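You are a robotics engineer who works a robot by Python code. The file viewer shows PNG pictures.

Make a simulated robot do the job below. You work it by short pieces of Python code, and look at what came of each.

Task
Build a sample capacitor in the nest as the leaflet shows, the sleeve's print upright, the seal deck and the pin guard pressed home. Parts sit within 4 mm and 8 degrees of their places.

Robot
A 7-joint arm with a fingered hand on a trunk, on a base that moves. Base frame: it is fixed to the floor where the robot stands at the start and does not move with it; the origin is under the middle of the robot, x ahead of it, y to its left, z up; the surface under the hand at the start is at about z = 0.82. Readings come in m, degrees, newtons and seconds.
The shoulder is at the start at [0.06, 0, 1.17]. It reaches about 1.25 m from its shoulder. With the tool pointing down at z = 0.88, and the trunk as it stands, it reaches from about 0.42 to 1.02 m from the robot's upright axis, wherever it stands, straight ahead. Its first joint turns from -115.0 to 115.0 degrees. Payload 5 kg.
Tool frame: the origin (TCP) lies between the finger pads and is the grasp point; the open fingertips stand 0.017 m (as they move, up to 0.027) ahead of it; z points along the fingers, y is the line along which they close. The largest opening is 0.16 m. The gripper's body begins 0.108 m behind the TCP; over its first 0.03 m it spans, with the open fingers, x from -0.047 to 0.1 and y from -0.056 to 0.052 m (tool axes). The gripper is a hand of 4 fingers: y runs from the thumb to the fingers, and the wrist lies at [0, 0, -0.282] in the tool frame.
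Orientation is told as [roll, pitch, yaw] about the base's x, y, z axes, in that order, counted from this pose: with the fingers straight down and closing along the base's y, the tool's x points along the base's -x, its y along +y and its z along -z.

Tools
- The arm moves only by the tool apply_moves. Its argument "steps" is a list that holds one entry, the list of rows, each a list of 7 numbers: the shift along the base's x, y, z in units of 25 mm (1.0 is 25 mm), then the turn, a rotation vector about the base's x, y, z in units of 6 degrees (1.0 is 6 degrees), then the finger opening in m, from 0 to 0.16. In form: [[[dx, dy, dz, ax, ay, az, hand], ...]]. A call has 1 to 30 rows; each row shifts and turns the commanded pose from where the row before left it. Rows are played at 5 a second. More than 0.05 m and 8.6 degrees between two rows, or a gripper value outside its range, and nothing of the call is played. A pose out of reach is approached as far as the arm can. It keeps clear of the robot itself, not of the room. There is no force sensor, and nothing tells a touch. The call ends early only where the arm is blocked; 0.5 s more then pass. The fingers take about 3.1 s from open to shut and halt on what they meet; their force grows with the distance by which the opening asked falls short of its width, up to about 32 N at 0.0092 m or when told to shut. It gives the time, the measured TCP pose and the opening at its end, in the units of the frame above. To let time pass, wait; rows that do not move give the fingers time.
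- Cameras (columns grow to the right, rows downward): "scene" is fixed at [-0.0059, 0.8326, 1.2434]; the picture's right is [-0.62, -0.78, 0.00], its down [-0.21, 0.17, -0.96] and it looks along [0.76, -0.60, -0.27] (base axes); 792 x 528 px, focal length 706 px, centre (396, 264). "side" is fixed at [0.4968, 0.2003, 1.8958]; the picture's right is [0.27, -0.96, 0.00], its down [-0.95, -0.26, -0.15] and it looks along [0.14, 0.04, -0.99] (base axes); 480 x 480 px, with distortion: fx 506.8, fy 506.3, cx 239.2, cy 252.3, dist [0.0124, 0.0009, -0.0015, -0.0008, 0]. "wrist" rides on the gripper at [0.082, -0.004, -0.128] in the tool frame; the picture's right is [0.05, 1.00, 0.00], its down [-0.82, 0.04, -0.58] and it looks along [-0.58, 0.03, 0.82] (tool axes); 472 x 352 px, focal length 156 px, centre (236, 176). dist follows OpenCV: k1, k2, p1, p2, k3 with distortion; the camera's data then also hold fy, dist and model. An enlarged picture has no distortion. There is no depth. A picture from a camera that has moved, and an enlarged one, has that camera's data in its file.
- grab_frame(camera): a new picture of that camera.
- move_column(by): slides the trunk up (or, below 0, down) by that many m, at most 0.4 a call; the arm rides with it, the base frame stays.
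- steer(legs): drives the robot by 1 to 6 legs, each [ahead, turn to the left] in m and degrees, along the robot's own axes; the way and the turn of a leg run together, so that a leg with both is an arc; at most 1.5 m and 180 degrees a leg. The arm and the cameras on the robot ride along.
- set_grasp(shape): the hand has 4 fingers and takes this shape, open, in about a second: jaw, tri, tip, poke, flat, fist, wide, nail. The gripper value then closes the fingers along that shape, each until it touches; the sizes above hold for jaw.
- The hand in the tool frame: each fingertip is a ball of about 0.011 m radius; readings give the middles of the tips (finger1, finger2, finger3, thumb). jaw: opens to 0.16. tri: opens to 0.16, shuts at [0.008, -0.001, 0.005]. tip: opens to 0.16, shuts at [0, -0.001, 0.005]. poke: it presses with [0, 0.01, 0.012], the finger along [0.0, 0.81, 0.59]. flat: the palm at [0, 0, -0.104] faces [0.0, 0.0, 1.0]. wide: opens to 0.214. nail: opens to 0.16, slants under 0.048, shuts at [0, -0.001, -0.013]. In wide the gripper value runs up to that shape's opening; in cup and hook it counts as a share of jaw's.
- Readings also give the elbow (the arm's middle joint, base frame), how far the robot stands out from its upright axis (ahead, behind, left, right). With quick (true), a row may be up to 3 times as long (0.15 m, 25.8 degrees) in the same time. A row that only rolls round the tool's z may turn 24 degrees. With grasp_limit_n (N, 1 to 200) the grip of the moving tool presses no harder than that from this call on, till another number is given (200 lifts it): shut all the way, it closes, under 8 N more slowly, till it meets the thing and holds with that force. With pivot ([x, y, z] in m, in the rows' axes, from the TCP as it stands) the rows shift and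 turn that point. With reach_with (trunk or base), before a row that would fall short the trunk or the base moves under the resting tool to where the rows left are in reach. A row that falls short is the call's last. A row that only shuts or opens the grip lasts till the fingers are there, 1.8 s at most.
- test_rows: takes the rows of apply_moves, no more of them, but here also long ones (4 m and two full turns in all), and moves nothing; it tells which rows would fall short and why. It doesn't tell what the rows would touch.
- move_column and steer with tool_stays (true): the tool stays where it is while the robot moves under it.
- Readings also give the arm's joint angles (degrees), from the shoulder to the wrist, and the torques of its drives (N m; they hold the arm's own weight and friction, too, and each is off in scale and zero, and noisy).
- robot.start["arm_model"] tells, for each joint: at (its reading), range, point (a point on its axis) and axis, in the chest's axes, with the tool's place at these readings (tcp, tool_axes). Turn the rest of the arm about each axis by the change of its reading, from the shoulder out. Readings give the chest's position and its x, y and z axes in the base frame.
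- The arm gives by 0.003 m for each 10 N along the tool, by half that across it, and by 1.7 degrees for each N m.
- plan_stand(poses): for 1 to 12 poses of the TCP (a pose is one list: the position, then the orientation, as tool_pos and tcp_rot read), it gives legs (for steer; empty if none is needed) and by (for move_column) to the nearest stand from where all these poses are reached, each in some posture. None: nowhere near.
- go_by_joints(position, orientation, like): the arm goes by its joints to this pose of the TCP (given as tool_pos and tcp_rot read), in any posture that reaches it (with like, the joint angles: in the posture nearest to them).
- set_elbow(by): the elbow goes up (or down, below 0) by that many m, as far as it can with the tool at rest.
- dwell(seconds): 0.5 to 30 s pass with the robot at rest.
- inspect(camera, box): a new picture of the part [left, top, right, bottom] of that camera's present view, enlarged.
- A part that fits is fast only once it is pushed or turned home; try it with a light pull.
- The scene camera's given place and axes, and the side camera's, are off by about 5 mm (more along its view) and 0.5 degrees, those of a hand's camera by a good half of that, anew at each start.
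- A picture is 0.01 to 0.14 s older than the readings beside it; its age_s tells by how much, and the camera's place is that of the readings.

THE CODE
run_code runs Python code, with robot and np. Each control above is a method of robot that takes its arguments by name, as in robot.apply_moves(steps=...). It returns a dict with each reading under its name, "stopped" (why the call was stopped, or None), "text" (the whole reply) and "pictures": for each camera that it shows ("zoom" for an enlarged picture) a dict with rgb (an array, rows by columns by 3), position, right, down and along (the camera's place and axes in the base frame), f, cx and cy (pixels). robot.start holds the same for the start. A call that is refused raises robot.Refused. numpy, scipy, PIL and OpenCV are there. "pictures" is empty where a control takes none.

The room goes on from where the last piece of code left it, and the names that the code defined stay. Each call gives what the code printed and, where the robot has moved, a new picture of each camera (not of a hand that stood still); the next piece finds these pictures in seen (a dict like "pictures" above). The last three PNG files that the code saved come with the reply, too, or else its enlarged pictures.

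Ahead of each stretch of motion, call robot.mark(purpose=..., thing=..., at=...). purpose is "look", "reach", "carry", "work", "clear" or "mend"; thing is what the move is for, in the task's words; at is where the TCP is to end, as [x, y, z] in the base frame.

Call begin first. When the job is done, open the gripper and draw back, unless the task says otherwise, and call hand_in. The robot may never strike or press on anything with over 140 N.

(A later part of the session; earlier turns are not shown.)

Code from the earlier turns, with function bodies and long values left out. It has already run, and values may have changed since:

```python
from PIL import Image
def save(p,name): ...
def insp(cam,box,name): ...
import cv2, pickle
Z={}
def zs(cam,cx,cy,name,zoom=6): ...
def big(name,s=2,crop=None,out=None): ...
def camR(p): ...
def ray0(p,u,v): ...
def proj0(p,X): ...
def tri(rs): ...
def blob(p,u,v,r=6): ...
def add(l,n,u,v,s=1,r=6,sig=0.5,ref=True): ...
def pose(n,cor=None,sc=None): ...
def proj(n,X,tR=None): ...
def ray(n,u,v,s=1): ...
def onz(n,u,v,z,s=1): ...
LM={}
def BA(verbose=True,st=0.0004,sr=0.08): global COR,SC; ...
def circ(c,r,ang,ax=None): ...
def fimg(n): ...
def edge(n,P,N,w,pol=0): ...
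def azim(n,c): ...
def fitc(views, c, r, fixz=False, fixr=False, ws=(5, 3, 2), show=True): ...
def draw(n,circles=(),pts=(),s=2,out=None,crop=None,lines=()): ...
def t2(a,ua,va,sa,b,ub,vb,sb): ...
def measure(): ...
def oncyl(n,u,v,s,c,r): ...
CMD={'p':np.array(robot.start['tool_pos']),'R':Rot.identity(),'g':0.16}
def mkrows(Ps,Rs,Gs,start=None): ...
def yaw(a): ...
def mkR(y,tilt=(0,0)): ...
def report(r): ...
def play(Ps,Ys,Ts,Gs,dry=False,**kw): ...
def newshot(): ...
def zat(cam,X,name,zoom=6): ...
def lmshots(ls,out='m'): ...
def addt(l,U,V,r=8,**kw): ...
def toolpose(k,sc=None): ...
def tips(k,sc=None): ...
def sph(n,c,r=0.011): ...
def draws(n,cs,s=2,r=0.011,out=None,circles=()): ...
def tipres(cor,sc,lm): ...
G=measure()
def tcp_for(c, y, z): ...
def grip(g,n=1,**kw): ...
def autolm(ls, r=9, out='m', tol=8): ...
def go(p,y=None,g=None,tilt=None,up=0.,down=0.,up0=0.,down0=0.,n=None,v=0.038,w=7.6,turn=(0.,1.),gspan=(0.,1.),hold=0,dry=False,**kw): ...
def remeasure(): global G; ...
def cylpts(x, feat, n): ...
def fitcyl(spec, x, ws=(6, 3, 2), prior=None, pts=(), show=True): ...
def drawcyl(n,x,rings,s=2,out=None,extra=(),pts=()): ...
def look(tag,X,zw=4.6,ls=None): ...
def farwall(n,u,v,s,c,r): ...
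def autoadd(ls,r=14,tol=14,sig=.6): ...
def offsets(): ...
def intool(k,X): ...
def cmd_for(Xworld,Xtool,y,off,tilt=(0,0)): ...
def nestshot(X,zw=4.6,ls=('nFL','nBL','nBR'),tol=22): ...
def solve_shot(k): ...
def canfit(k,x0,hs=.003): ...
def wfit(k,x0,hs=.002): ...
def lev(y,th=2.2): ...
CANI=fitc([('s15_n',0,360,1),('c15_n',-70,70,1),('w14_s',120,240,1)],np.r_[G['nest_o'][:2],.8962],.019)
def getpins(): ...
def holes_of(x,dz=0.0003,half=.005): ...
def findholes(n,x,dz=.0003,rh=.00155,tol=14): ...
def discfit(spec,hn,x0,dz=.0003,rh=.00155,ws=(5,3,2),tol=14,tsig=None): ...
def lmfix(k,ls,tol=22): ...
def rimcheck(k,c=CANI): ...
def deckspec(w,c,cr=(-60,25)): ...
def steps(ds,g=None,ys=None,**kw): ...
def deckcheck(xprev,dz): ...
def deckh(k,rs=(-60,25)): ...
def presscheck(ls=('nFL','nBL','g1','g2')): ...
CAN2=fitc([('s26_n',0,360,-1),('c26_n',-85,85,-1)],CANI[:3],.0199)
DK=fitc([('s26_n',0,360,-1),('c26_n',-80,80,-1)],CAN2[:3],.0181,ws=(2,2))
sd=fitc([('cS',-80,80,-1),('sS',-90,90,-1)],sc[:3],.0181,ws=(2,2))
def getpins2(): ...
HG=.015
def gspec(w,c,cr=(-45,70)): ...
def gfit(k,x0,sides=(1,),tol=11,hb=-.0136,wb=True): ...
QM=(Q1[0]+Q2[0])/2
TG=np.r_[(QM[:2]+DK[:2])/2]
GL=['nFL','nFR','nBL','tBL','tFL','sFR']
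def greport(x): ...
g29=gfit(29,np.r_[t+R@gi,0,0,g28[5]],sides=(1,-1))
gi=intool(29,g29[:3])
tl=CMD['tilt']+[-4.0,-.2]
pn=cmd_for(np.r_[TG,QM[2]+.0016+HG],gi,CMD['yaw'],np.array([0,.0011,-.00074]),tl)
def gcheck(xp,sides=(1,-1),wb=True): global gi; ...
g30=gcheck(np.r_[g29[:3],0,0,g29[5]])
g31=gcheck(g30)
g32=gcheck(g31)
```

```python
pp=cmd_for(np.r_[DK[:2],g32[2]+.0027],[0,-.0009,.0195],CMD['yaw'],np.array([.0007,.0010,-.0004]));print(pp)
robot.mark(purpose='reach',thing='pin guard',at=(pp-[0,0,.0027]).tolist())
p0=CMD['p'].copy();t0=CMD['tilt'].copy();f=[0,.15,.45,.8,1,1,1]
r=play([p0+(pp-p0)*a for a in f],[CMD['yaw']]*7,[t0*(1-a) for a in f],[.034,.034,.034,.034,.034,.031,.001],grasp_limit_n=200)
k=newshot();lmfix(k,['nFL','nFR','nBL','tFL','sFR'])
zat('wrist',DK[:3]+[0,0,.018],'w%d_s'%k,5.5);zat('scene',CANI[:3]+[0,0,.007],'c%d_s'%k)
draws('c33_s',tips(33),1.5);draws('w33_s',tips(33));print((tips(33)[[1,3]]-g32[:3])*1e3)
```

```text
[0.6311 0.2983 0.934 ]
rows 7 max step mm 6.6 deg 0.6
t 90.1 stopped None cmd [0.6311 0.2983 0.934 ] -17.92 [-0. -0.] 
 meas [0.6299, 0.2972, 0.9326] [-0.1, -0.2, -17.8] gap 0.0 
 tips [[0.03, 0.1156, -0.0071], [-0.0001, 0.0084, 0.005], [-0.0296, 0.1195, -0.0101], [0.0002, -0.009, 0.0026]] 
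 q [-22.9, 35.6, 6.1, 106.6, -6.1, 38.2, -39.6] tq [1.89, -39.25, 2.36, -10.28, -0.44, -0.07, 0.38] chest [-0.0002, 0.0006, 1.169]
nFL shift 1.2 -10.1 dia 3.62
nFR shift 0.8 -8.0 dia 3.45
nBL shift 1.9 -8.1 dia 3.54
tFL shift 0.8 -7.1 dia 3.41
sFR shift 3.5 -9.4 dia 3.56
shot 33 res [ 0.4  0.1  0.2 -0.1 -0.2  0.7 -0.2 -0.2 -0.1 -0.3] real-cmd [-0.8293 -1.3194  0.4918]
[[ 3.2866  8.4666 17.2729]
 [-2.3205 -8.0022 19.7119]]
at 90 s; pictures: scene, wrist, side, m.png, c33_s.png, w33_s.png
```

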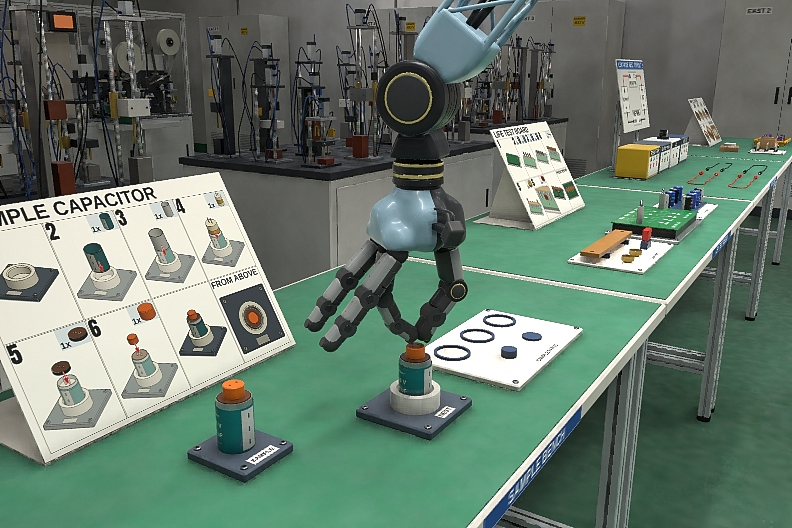

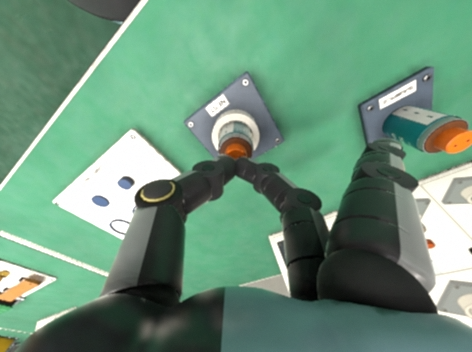

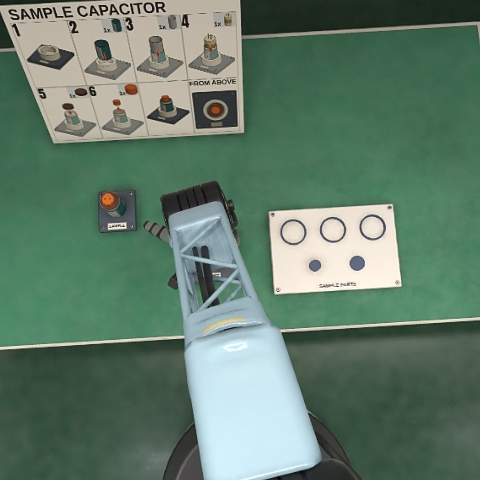

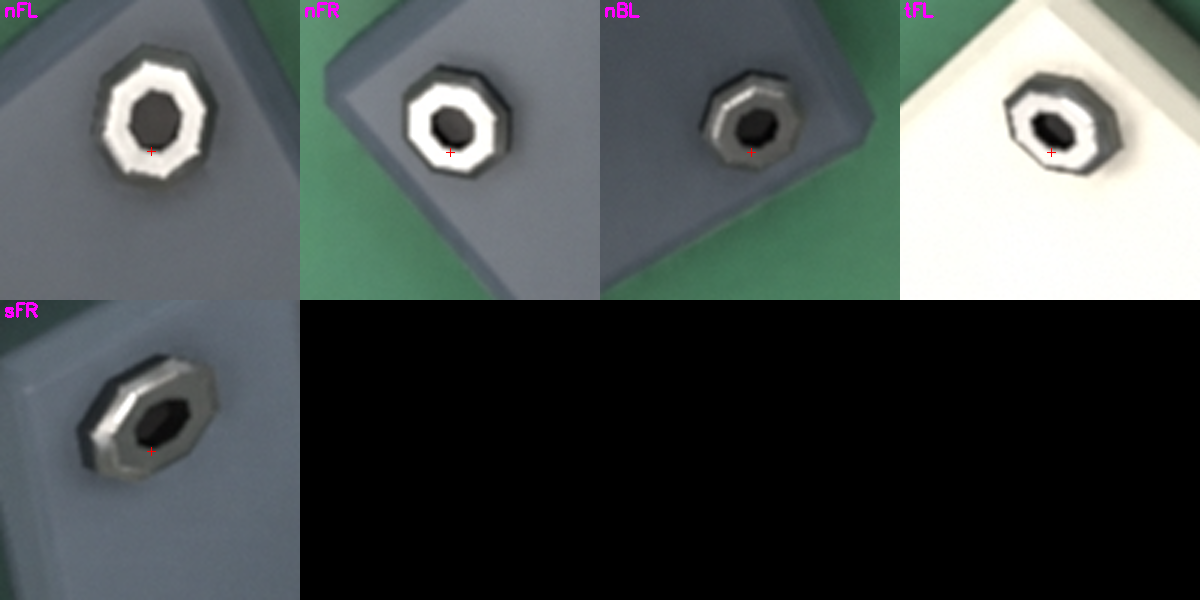

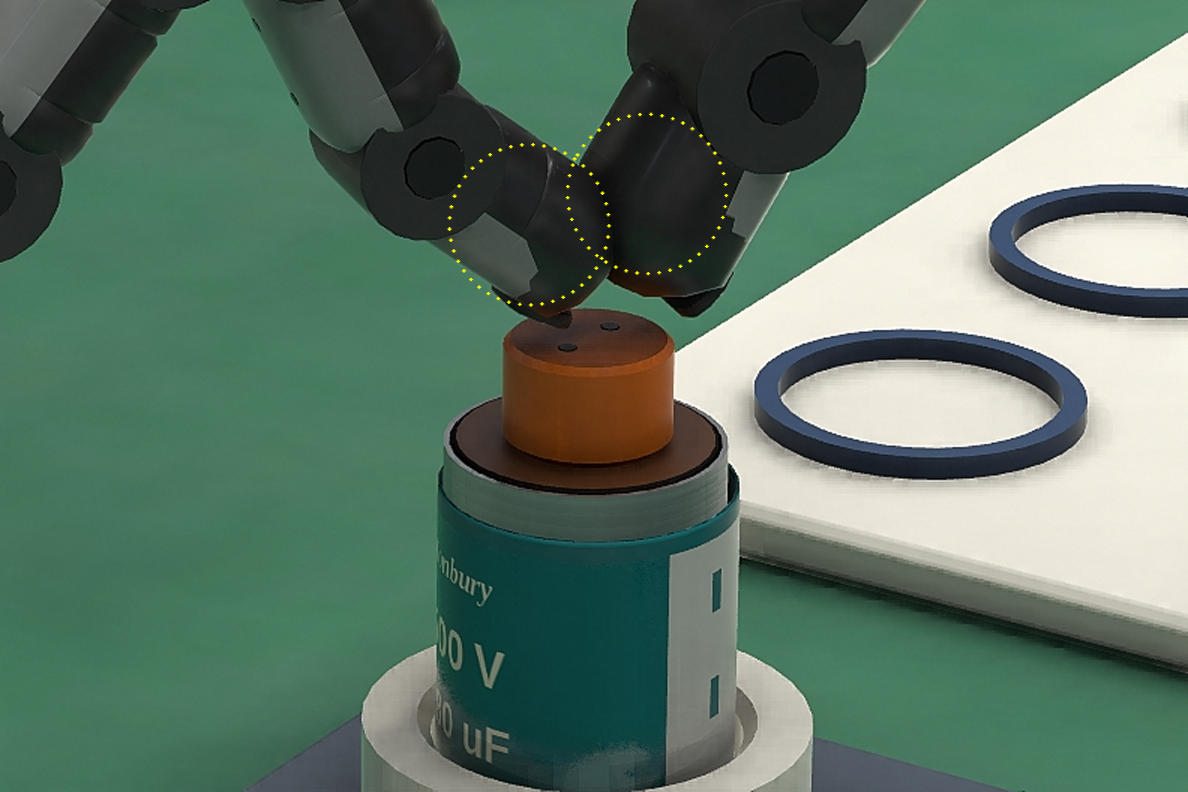

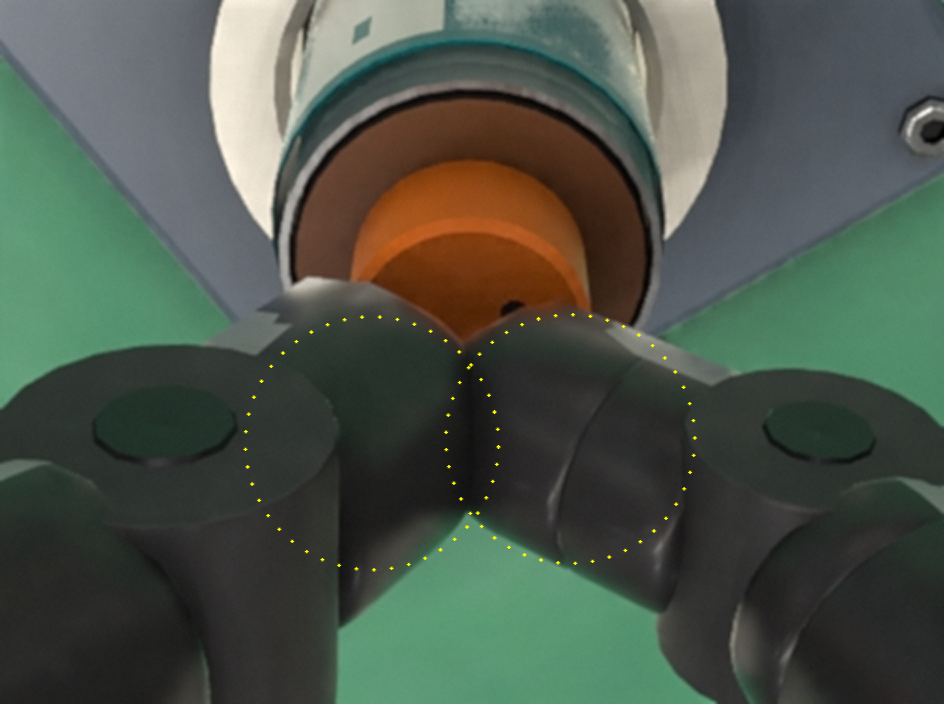

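```python
robot.mark(purpose='work',thing='pin guard',at=(CMD['p']+[0,0,-.0135]).tolist())
r=steps([[0,0,-z] for z in (2,4,6,8,10,12,13.5,13.5)])
k=newshot();lmfix(k,['nFL','nFR','nBL','tFL','sFR'])
zat('wrist',DK[:3]+[0,0,.015],'w%d_s'%k,5.5);zat('scene',CANI[:3]+[0,0,.007],'c%d_s'%k)
draw('c34_s',s=1.5);big('w34_s');print('force about',(r['joint torques'][1]+39.5)/0.64)
```

```text
rows 8 max step mm 2.0 deg 0.0
t 91.8 stopped None cmd [0.6311 0.2983 0.9205] -17.92 [-0. -0.] 
 meas [0.6297, 0.2984, 0.9296] [-0.1, 0.0, -17.7] gap 0.0 
 tips [[0.0297, 0.1025, 0.0023], [-0.0001, 0.0084, 0.005], [-0.0301, 0.0931, 0.0048], [0.0, -0.0097, 0.0023]] 
 q [-22.8, 36.2, 6.2, 106.3, -6.1, 38.0, -39.6] tq [0.52, -27.35, 2.93, -5.43, -0.09, -0.56, 0.34] chest [-0.0009, -0.0008, 1.1692]
nFL shift 6.3 1.0 dia 3.61
nFR shift 5.1 0.9 dia 3.45
nBL shift 5.4 1.1 dia 3.6
tFL shift 4.7 0.6 dia 3.4
sFR shift 7.1 2.2 dia 3.59
shot 34 res [ 0.3  0.1  0.1  0.  -0.2  0.6 -0.2 -0.  -0.2 -0.6] real-cmd [-1.0474 -1.2487  9.235 ]
force about 18.984374999999996
at 92 s; pictures: scene, wrist, side, m.png, c34_s.png, w34_s.png
```

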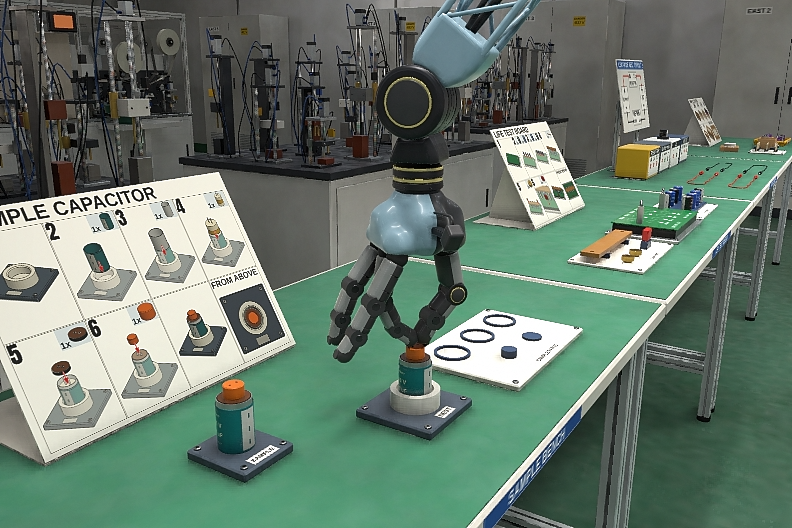

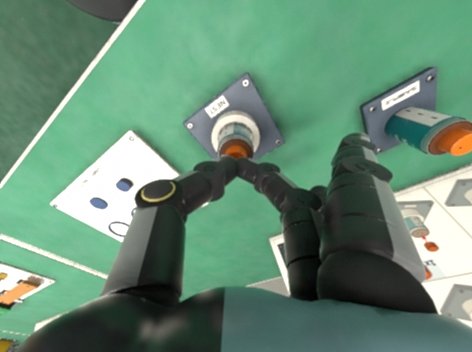

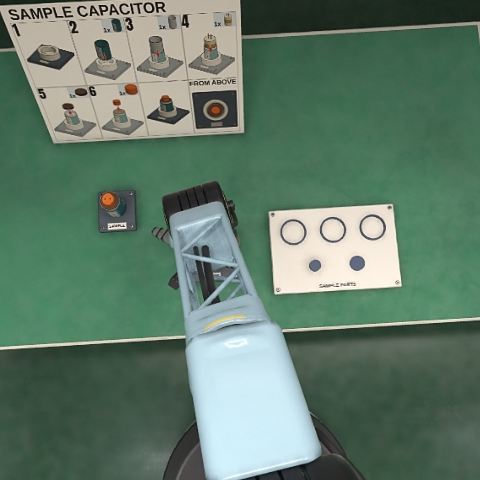

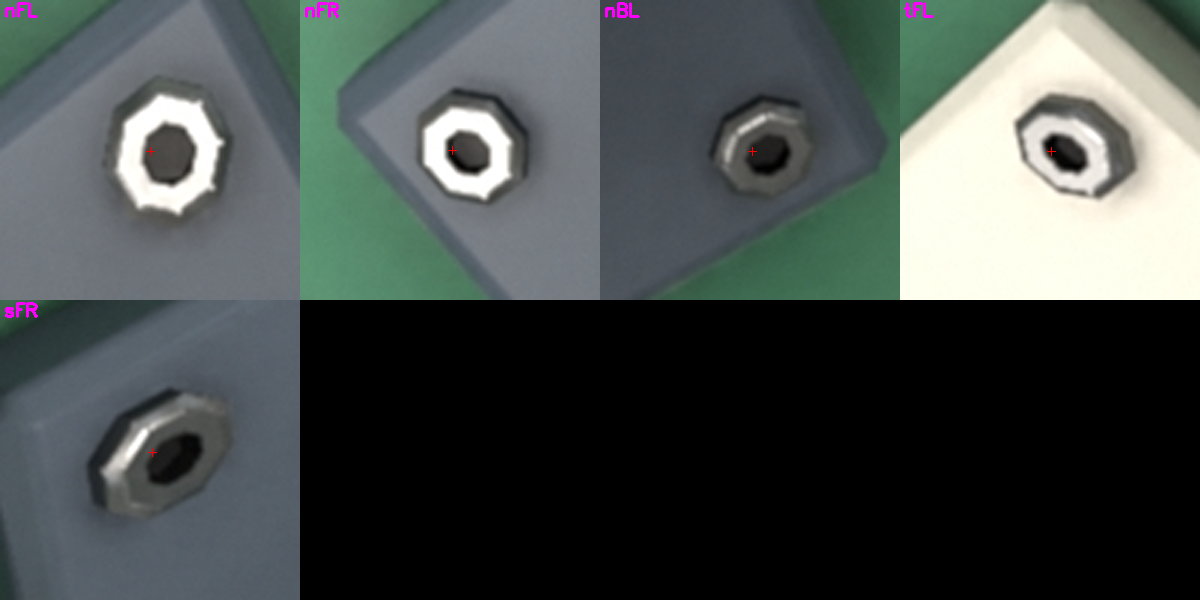

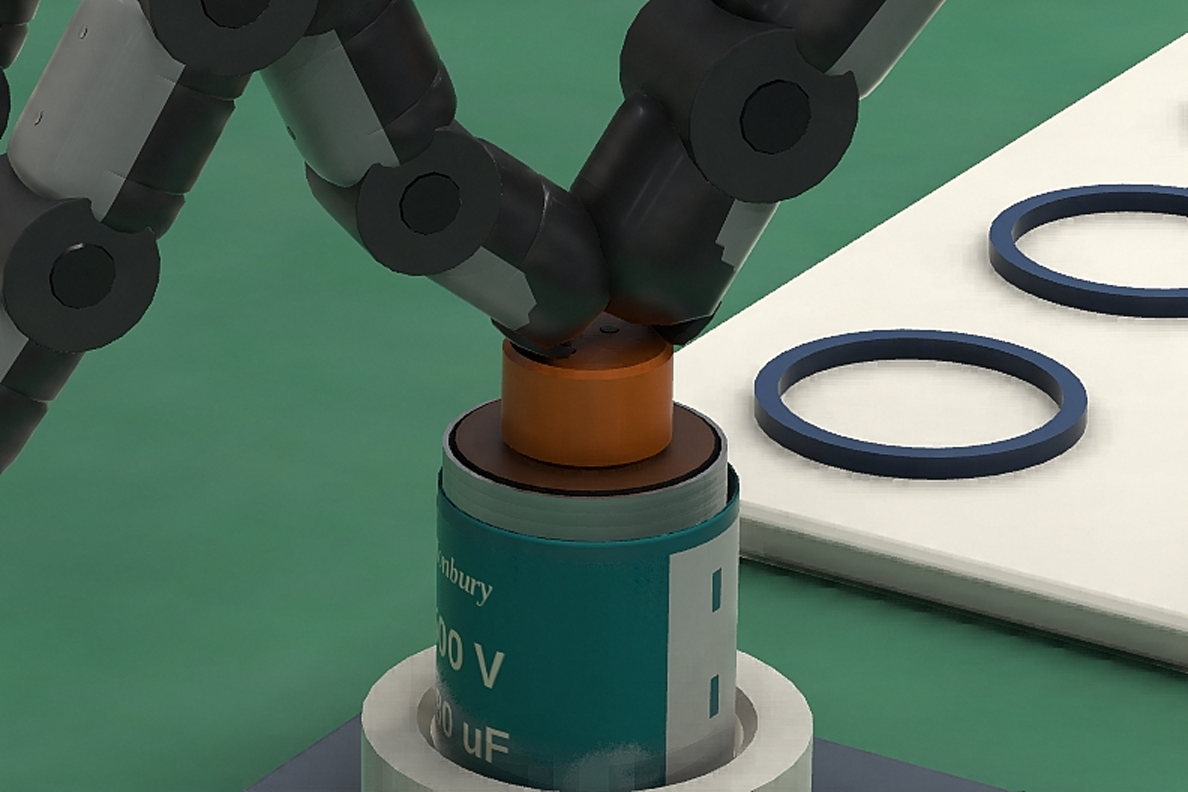

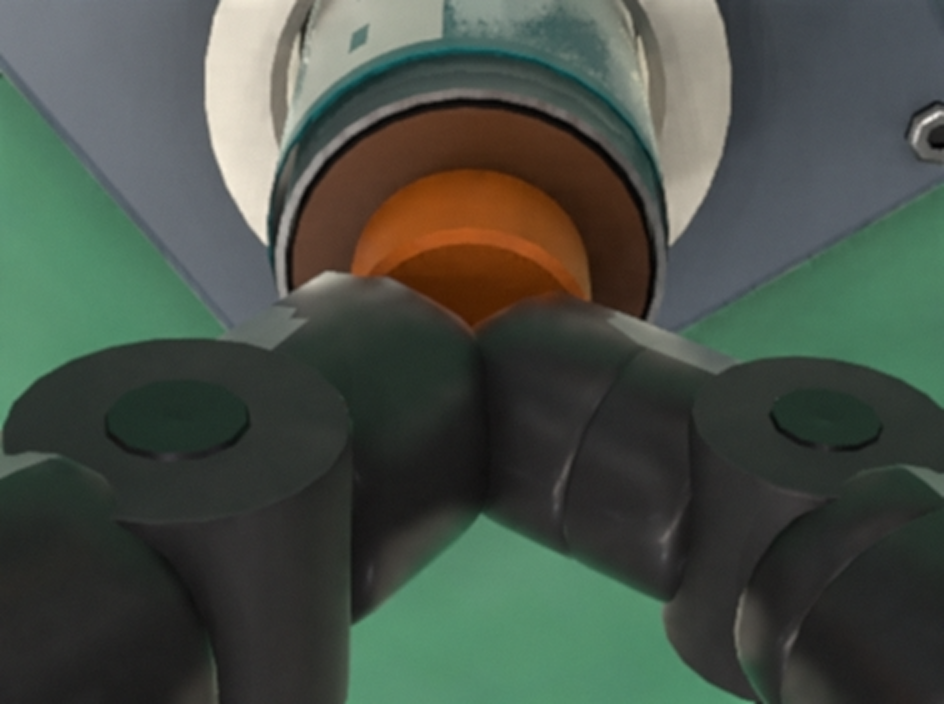

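```python
y=CMD['yaw'];tl=lev(y,2.6)
pq=cmd_for(np.r_[DK[:2],.9119-.0009],[0,-.0019,.0051],y,np.array([.0007,.0011,-.0006]),tl);print(pq)
robot.mark(purpose='reach',thing='pin guard',at=pq.tolist())
p0=CMD['p'].copy();top=p0+[0,0,.0125]
Ps=[p0+[0,0,.004],p0+[0,0,.009],top,top]+[top+(pq-top)*a for a in(.2,.55,.87,1)]
Ts=[np.zeros(2)]*4+[tl*a for a in(.2,.55,.87,1)]
r=play(Ps,[y]*8,Ts,[.001,.001,.005,.035,.035,.035,.035,.035])
k=newshot();lmfix(k,['nFL','nFR','nBL','tFL','sFR'])
zat('wrist',DK[:3]+[0,0,.012],'w%d_s'%k,5.5);zat('scene',CANI[:3]+[0,0,.007],'c%d_s'%k)
g35=gfit(35,np.r_[DK[:2],.9119,0,0,np.radians(-76)],sides=(1,-1))
d35=fitc([('w35_s',-70,70,-1),('c35_s',-70,70,-1)],DK[:3],DK[3],fixr=True,ws=(3,2))
print('guard-deck',(g35[:3]-d35[:3])*1e3,'sample',((LM['sg1']+LM['sg2'])/2-sd[:3])*1e3,'guard - pins',(g35[:2]-QM[:2])*1e3,'deck moved',(d35-DK)[:3]*1e3)
draws('c35_s',tips(35),1.5);big('w35_s')
```

```text
[0.6313 0.2991 0.9156]
rows 8 max step mm 6.1 deg 0.9
t 94.6 stopped None cmd [0.6313 0.2991 0.9156] -17.92 [ 2.4739 -0.7999] 
 meas [0.6304, 0.2988, 0.915] [2.4, 0.0, -17.8] gap 0.0345 
 tips [[0.0297, 0.1241, -0.0151], [0.0001, 0.0273, 0.0056], [-0.0308, 0.1232, -0.0152], [0.0003, -0.0302, 0.0036]] 
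 q [-21.0, 36.7, 7.5, 107.9, -5.0, 34.0, -41.0] tq [2.03, -39.76, 2.16, -9.59, -0.51, -0.2, 0.38] chest [0.0007, -0.0005, 1.1699]
nFL shift 0.2 5.8 dia 3.6
nFR shift 1.7 4.0 dia 3.53
nBL shift -0.2 3.1 dia 3.55
tFL shift 3.7 3.4 dia 3.41
sFR shift -1.7 4.8 dia 3.59
shot 35 res [ 0.3  0.1  0.3 -0.1 -0.1  0.6 -0.3 -0.1 -0.2 -0.5] real-cmd [-0.8924 -0.42    0.0992]
bottom [0.6299 0.2967 0.9117] tilt deg [0.4301 1.1494]
  res [(4, 0.05, 0.18), (4, 0.59, 0.57), (29, 1.59, 0.07), (40, 0.09, 0.12)]
  miss mm [np.float64(0.02), np.float64(0.02)] pitch 9.98 dz 0.01 yaw -76.28
  in tool [-0.1684 -2.1932  3.9028] axis in tool deg [-1.1715  2.3378] yaw-tool -148.4064226941129
c [0.63   0.2966 0.8967] dia 36.15 med res 0.14 96
guard-deck [-0.053   0.0526 14.9765] sample [ 0.0021  0.0313 15.1794] guard - pins [0.1295 0.3957] deck moved [-0.0924  0.2325  0.0578]
at 95 s; pictures: scene, wrist, side, m.png, c35_s.png, w35_s.png
```

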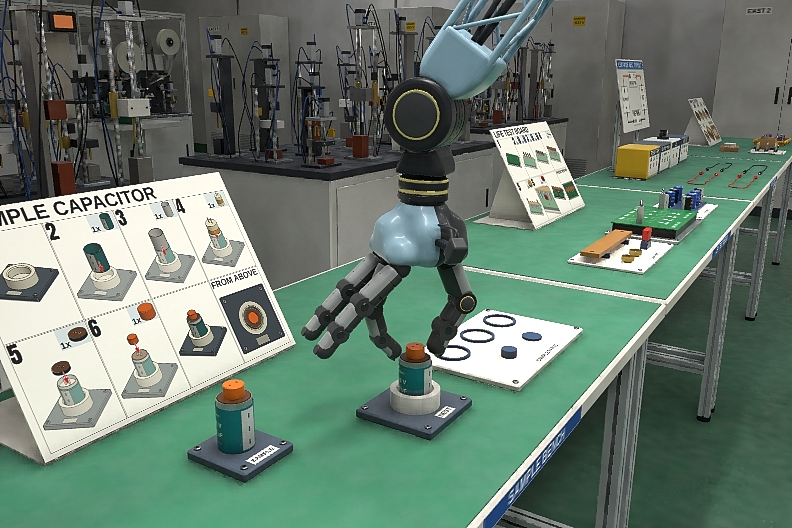

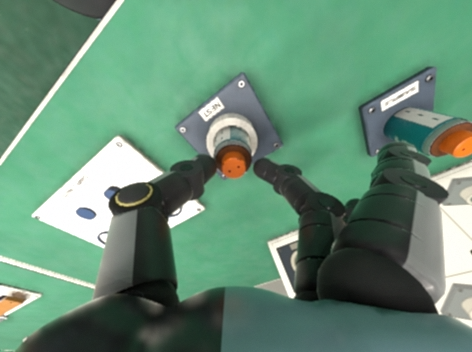

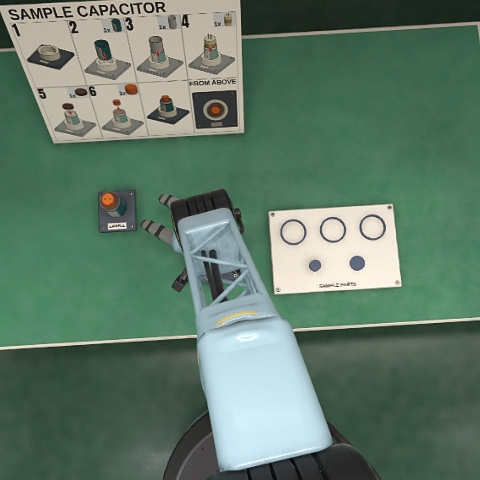

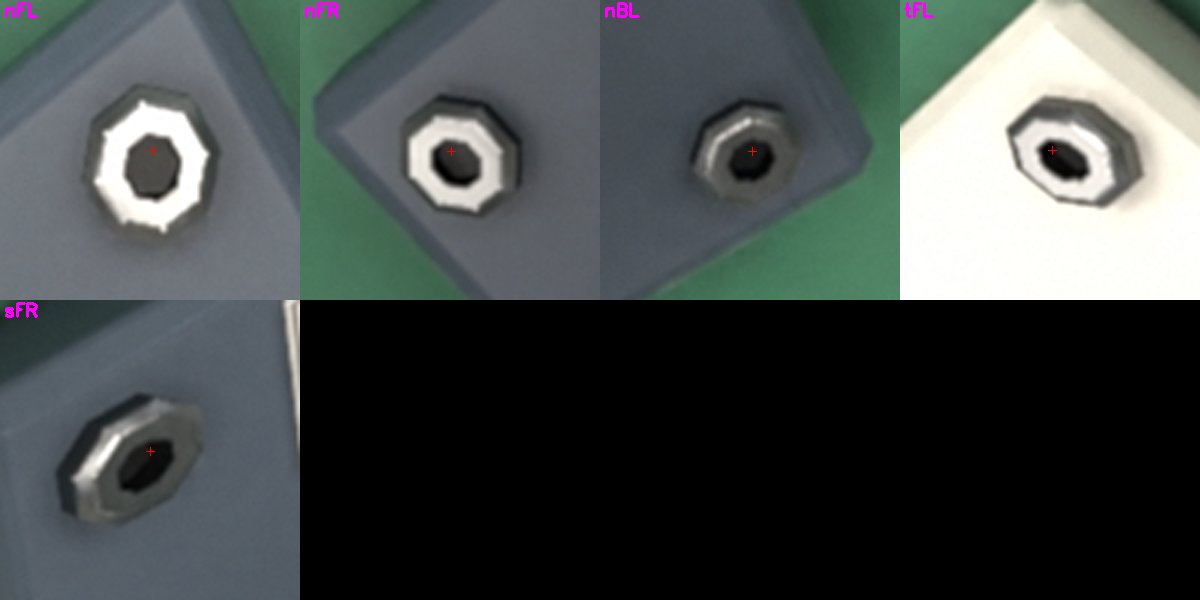

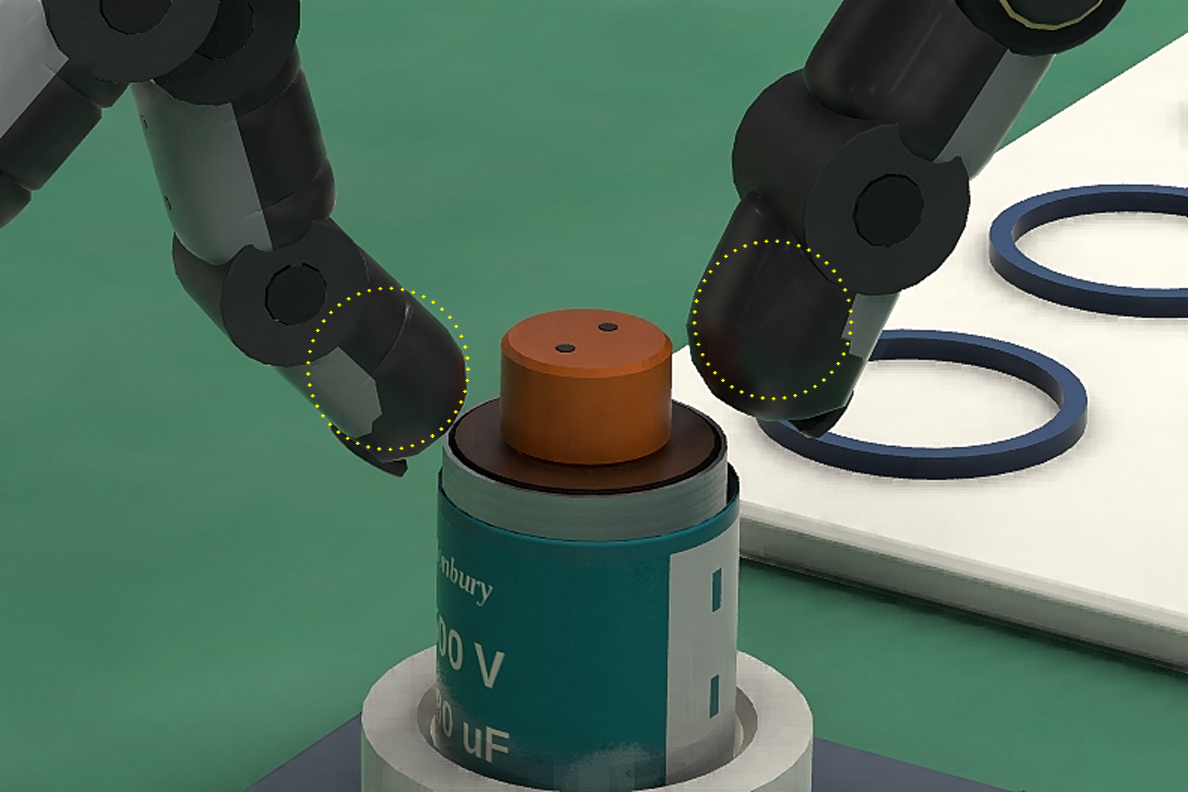

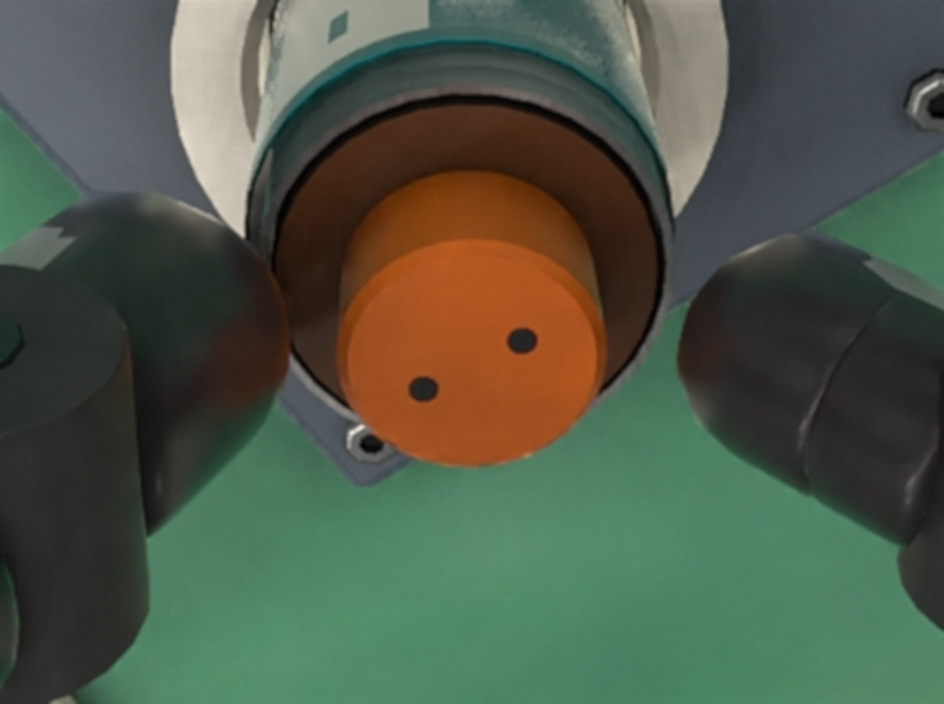

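```python
robot.mark(purpose='work',thing='pin guard',at=(CMD['p']+[0,0,.0025]).tolist())
r=steps([[0,0,0],[0,0,1.2],[0,0,2.5]],g=0.0,grasp_limit_n=6)
k=newshot();zat('scene',CANI[:3]+[0,0,.007],'c%d_s'%k)
A=np.hstack([cv2.resize(np.asarray(Z[n]['rgb'])[180:420,275:515].astype(np.uint8),None,fx=2.5,fy=2.5,interpolation=cv2.INTER_CUBIC) for n in('c35_s','c36_s')]);Image.fromarray(A).save('cmp.png')
```

```text
rows 3 max step mm 1.3 deg 0.0
t 96.5 stopped None cmd [0.6313 0.2991 0.9181] -17.92 [ 2.4739 -0.7999] 
 meas [0.6304, 0.2981, 0.9171] [2.4, 0.0, -17.7] gap 0.0197 
 tips [[0.03, 0.1042, 0.0002], [-0.0003, 0.02, 0.0056], [-0.0299, 0.1037, 0.0009], [0.0009, -0.023, 0.0036]] 
 q [-21.0, 36.6, 7.6, 107.8, -5.0, 34.3, -41.1] tq [2.34, -40.27, 2.38, -10.57, -0.36, -0.07, 0.32] chest [0.0008, -0.0006, 1.1699]
at 97 s; pictures: scene, wrist, side, cmp.png
```

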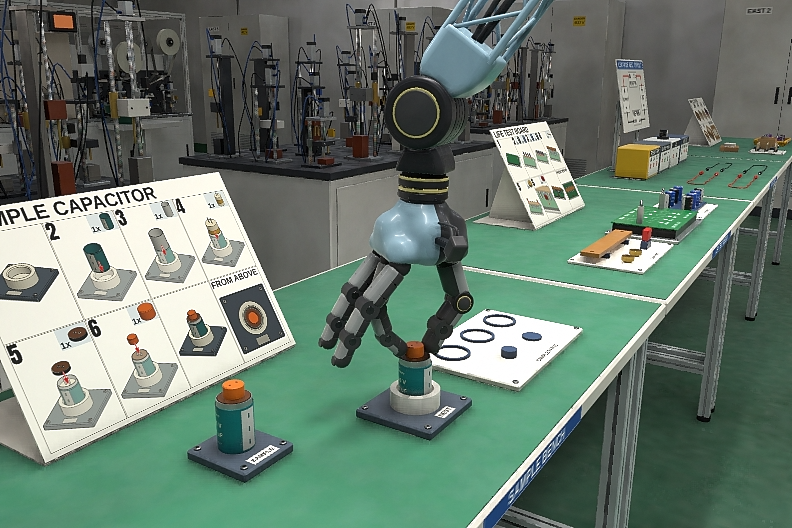

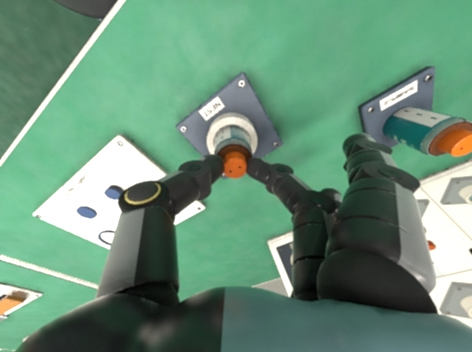

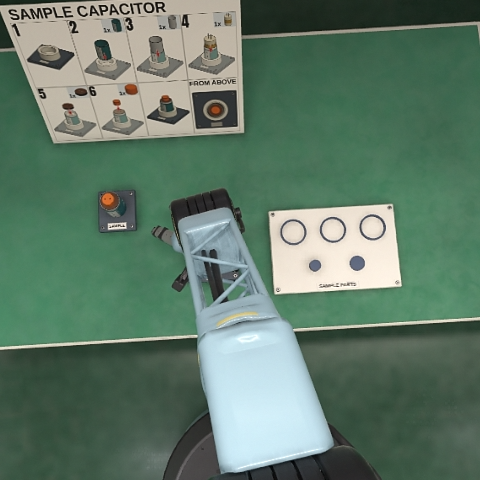

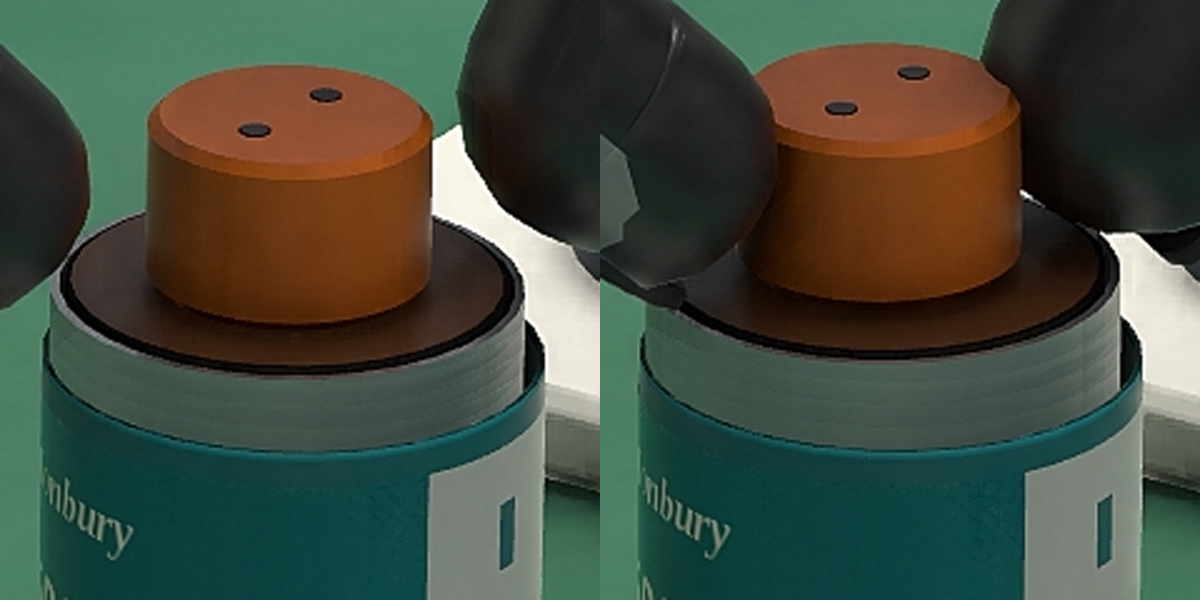

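```python
robot.mark(purpose='clear',thing='pin guard',at=[0.57,0.14,1.02])
r=steps([[0,-.3,-1.3],[0,-.45,-2.7],[0,-.45,-2.7],[0,-.45,-2.7]],g=[0,0,0,.036])
r=go([0.57,0.14,1.02],g=0.09,tilt=(0,0),up0=0.03,up=0.06,v=0.03,gspan=(.25,1),turn=(.25,1),grasp_limit_n=200)
zat('scene',CANI[:3]+[0,0,-.02],'cF');zat('side',CANI[:3],'sF');draw('cF',s=1.5);big('sF',3,crop=(80,80,400,400))
cf=fitc([('sF',-120,120,-1),('cF',-85,85,-1)],CAN2[:3],.0199);df=fitc([('sF',0,360,-1),('cF',-80,80,-1)],cf[:3],.0181,ws=(2,2))
x0=np.r_[cf[:2],.9117,0,0,np.radians(-76)];hs=findholes('sF',x0,0,.00127,6);hc=findholes('cF',x0,0,.00127,8)
H=np.array([tri([ray('sF',*hs[i]),ray('cF',*hc[i])])[0] for i in range(2)]);v=H[0]-H[1]
print('can-nest',(cf[:3]-G['nest_o'][:3])*1e3,'deck-rim',(df[:3]-cf[:3])*1e3,'guard-rim',(H.mean(0)-cf[:3])*1e3,'guard yaw',np.degrees(np.arctan2(v[1],v[0])))
slf=fitc([('cF',-80,80,0),('sF',-70,70,0)],cf[:3]-[0,0,.0062],.0209,ws=(2,2));print('sleeve-nest',(slf[:3]-G['nest_o'][:3])*1e3)
```

```text
rows 4 max step mm 1.4 deg 0.0
t 98.9 stopped None cmd [0.6313 0.2986 0.9154] -17.92 [ 2.4739 -0.7999] 
 meas [0.6303, 0.2975, 0.9138] [2.4, 0.0, -17.7] gap 0.0348 
 tips [[0.0304, 0.1232, -0.0129], [-0.0002, 0.028, 0.0074], [-0.03, 0.1235, -0.0144], [-0.0007, -0.0312, 0.0045]] 
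 q [-20.9, 36.7, 7.6, 108.0, -5.0, 34.0, -41.1] tq [2.3, -39.43, 2.16, -9.81, -0.47, -0.08, 0.36] chest [0.0007, -0.0006, 1.1699]
rows 11 max step mm 28.6 deg 0.4
t 101.6 stopped None cmd [0.57 0.14 1.02] -17.92 [0. 0.] 
 meas [0.569, 0.1392, 1.0197] [0.2, -0.1, -18.0] gap 0.0814 
 tips [[0.0304, 0.1232, -0.0129], [0.0, 0.051, 0.0071], [-0.0304, 0.1254, -0.0152], [-0.0002, -0.0522, 0.0043]] 
 q [-8.3, 18.8, 8.0, 121.9, -3.9, 39.4, -53.0] tq [1.63, -28.55, 1.86, -10.81, -0.49, 0.04, 0.34] chest [0.0007, -0.0008, 1.1699]
c [0.6297 0.2958 0.8962] dia 39.86 med res 0.10 135
c [0.6297 0.2958 0.8967] dia 36.14 med res 0.07 176
can-nest [ 0.5941 -0.491  41.8309] deck-rim [ 0.0184 -0.0069  0.4545] guard-rim [ 0.0059  0.122  15.5793] guard yaw -76.80053224313954
c [0.6292 0.2962 0.8905] dia 42.26 med res 0.18 103
sleeve-nest [ 0.0937 -0.1067 36.1354]
at 102 s; pictures: scene, wrist, side, cF.png, sF.png
```

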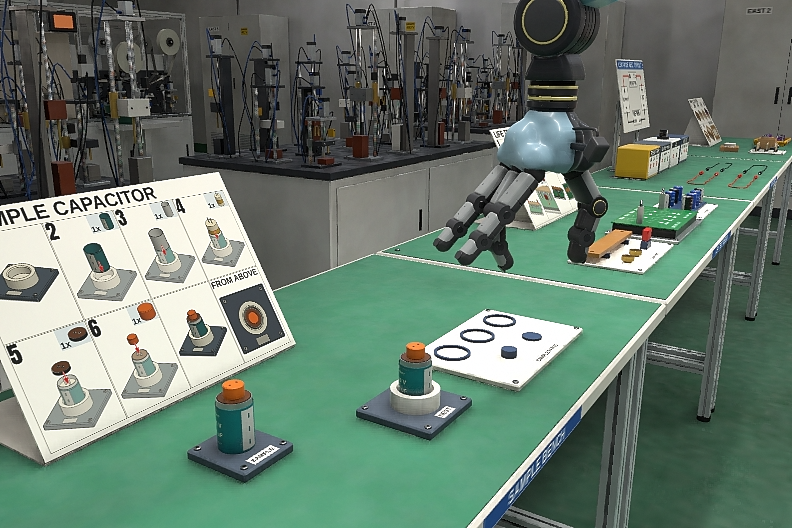

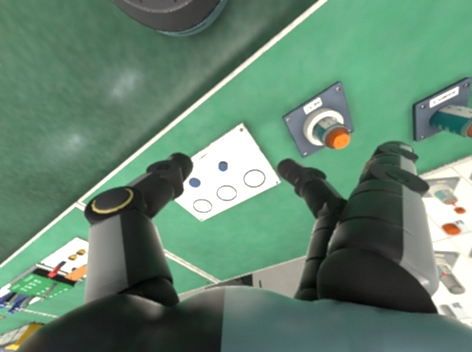

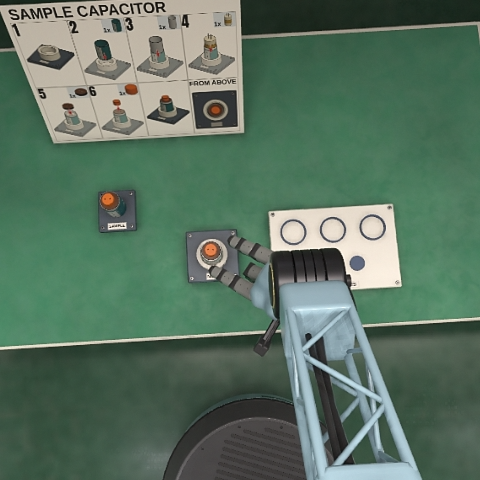

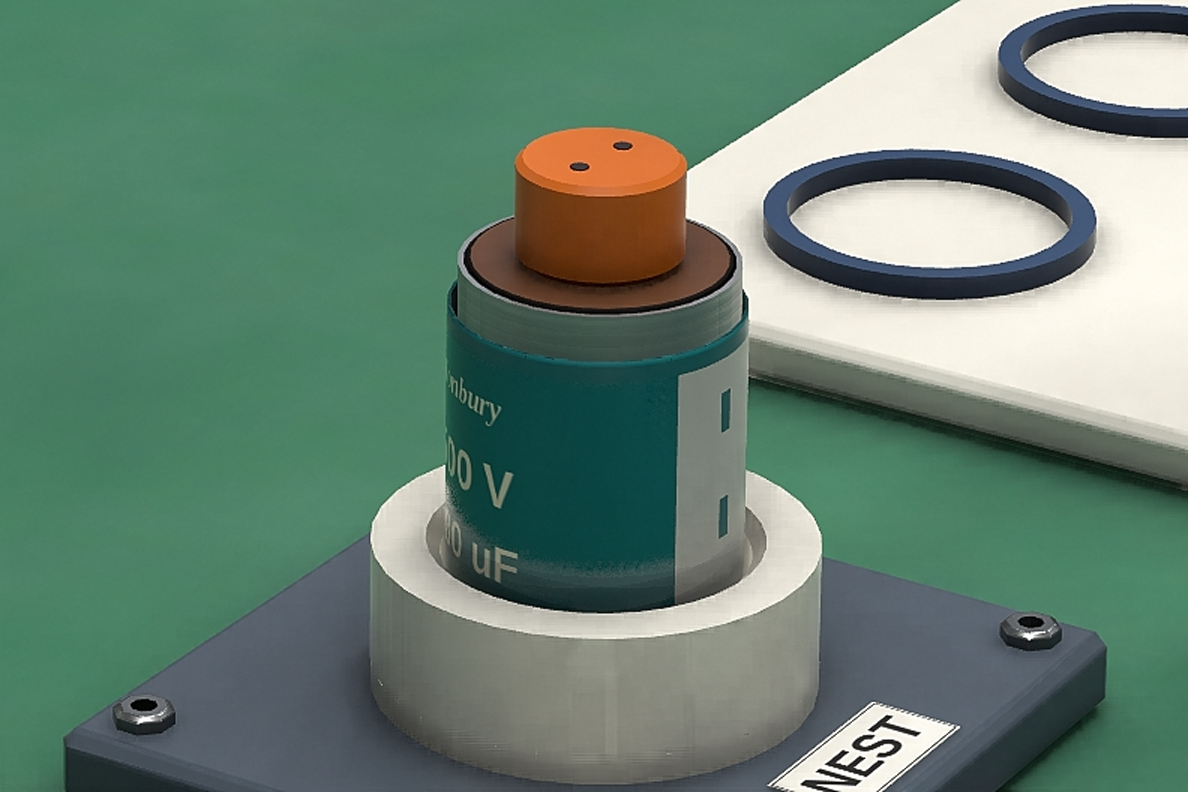

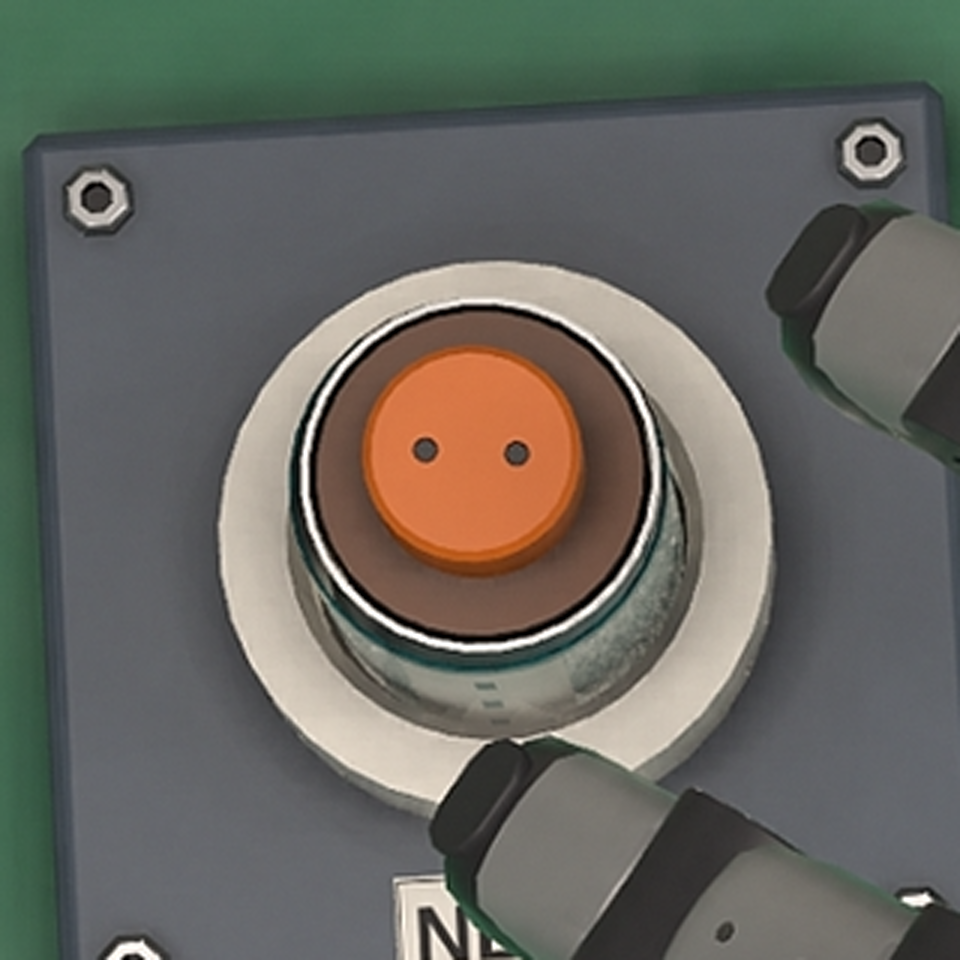

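Request:
hand_in()

```text
Handed in.
```

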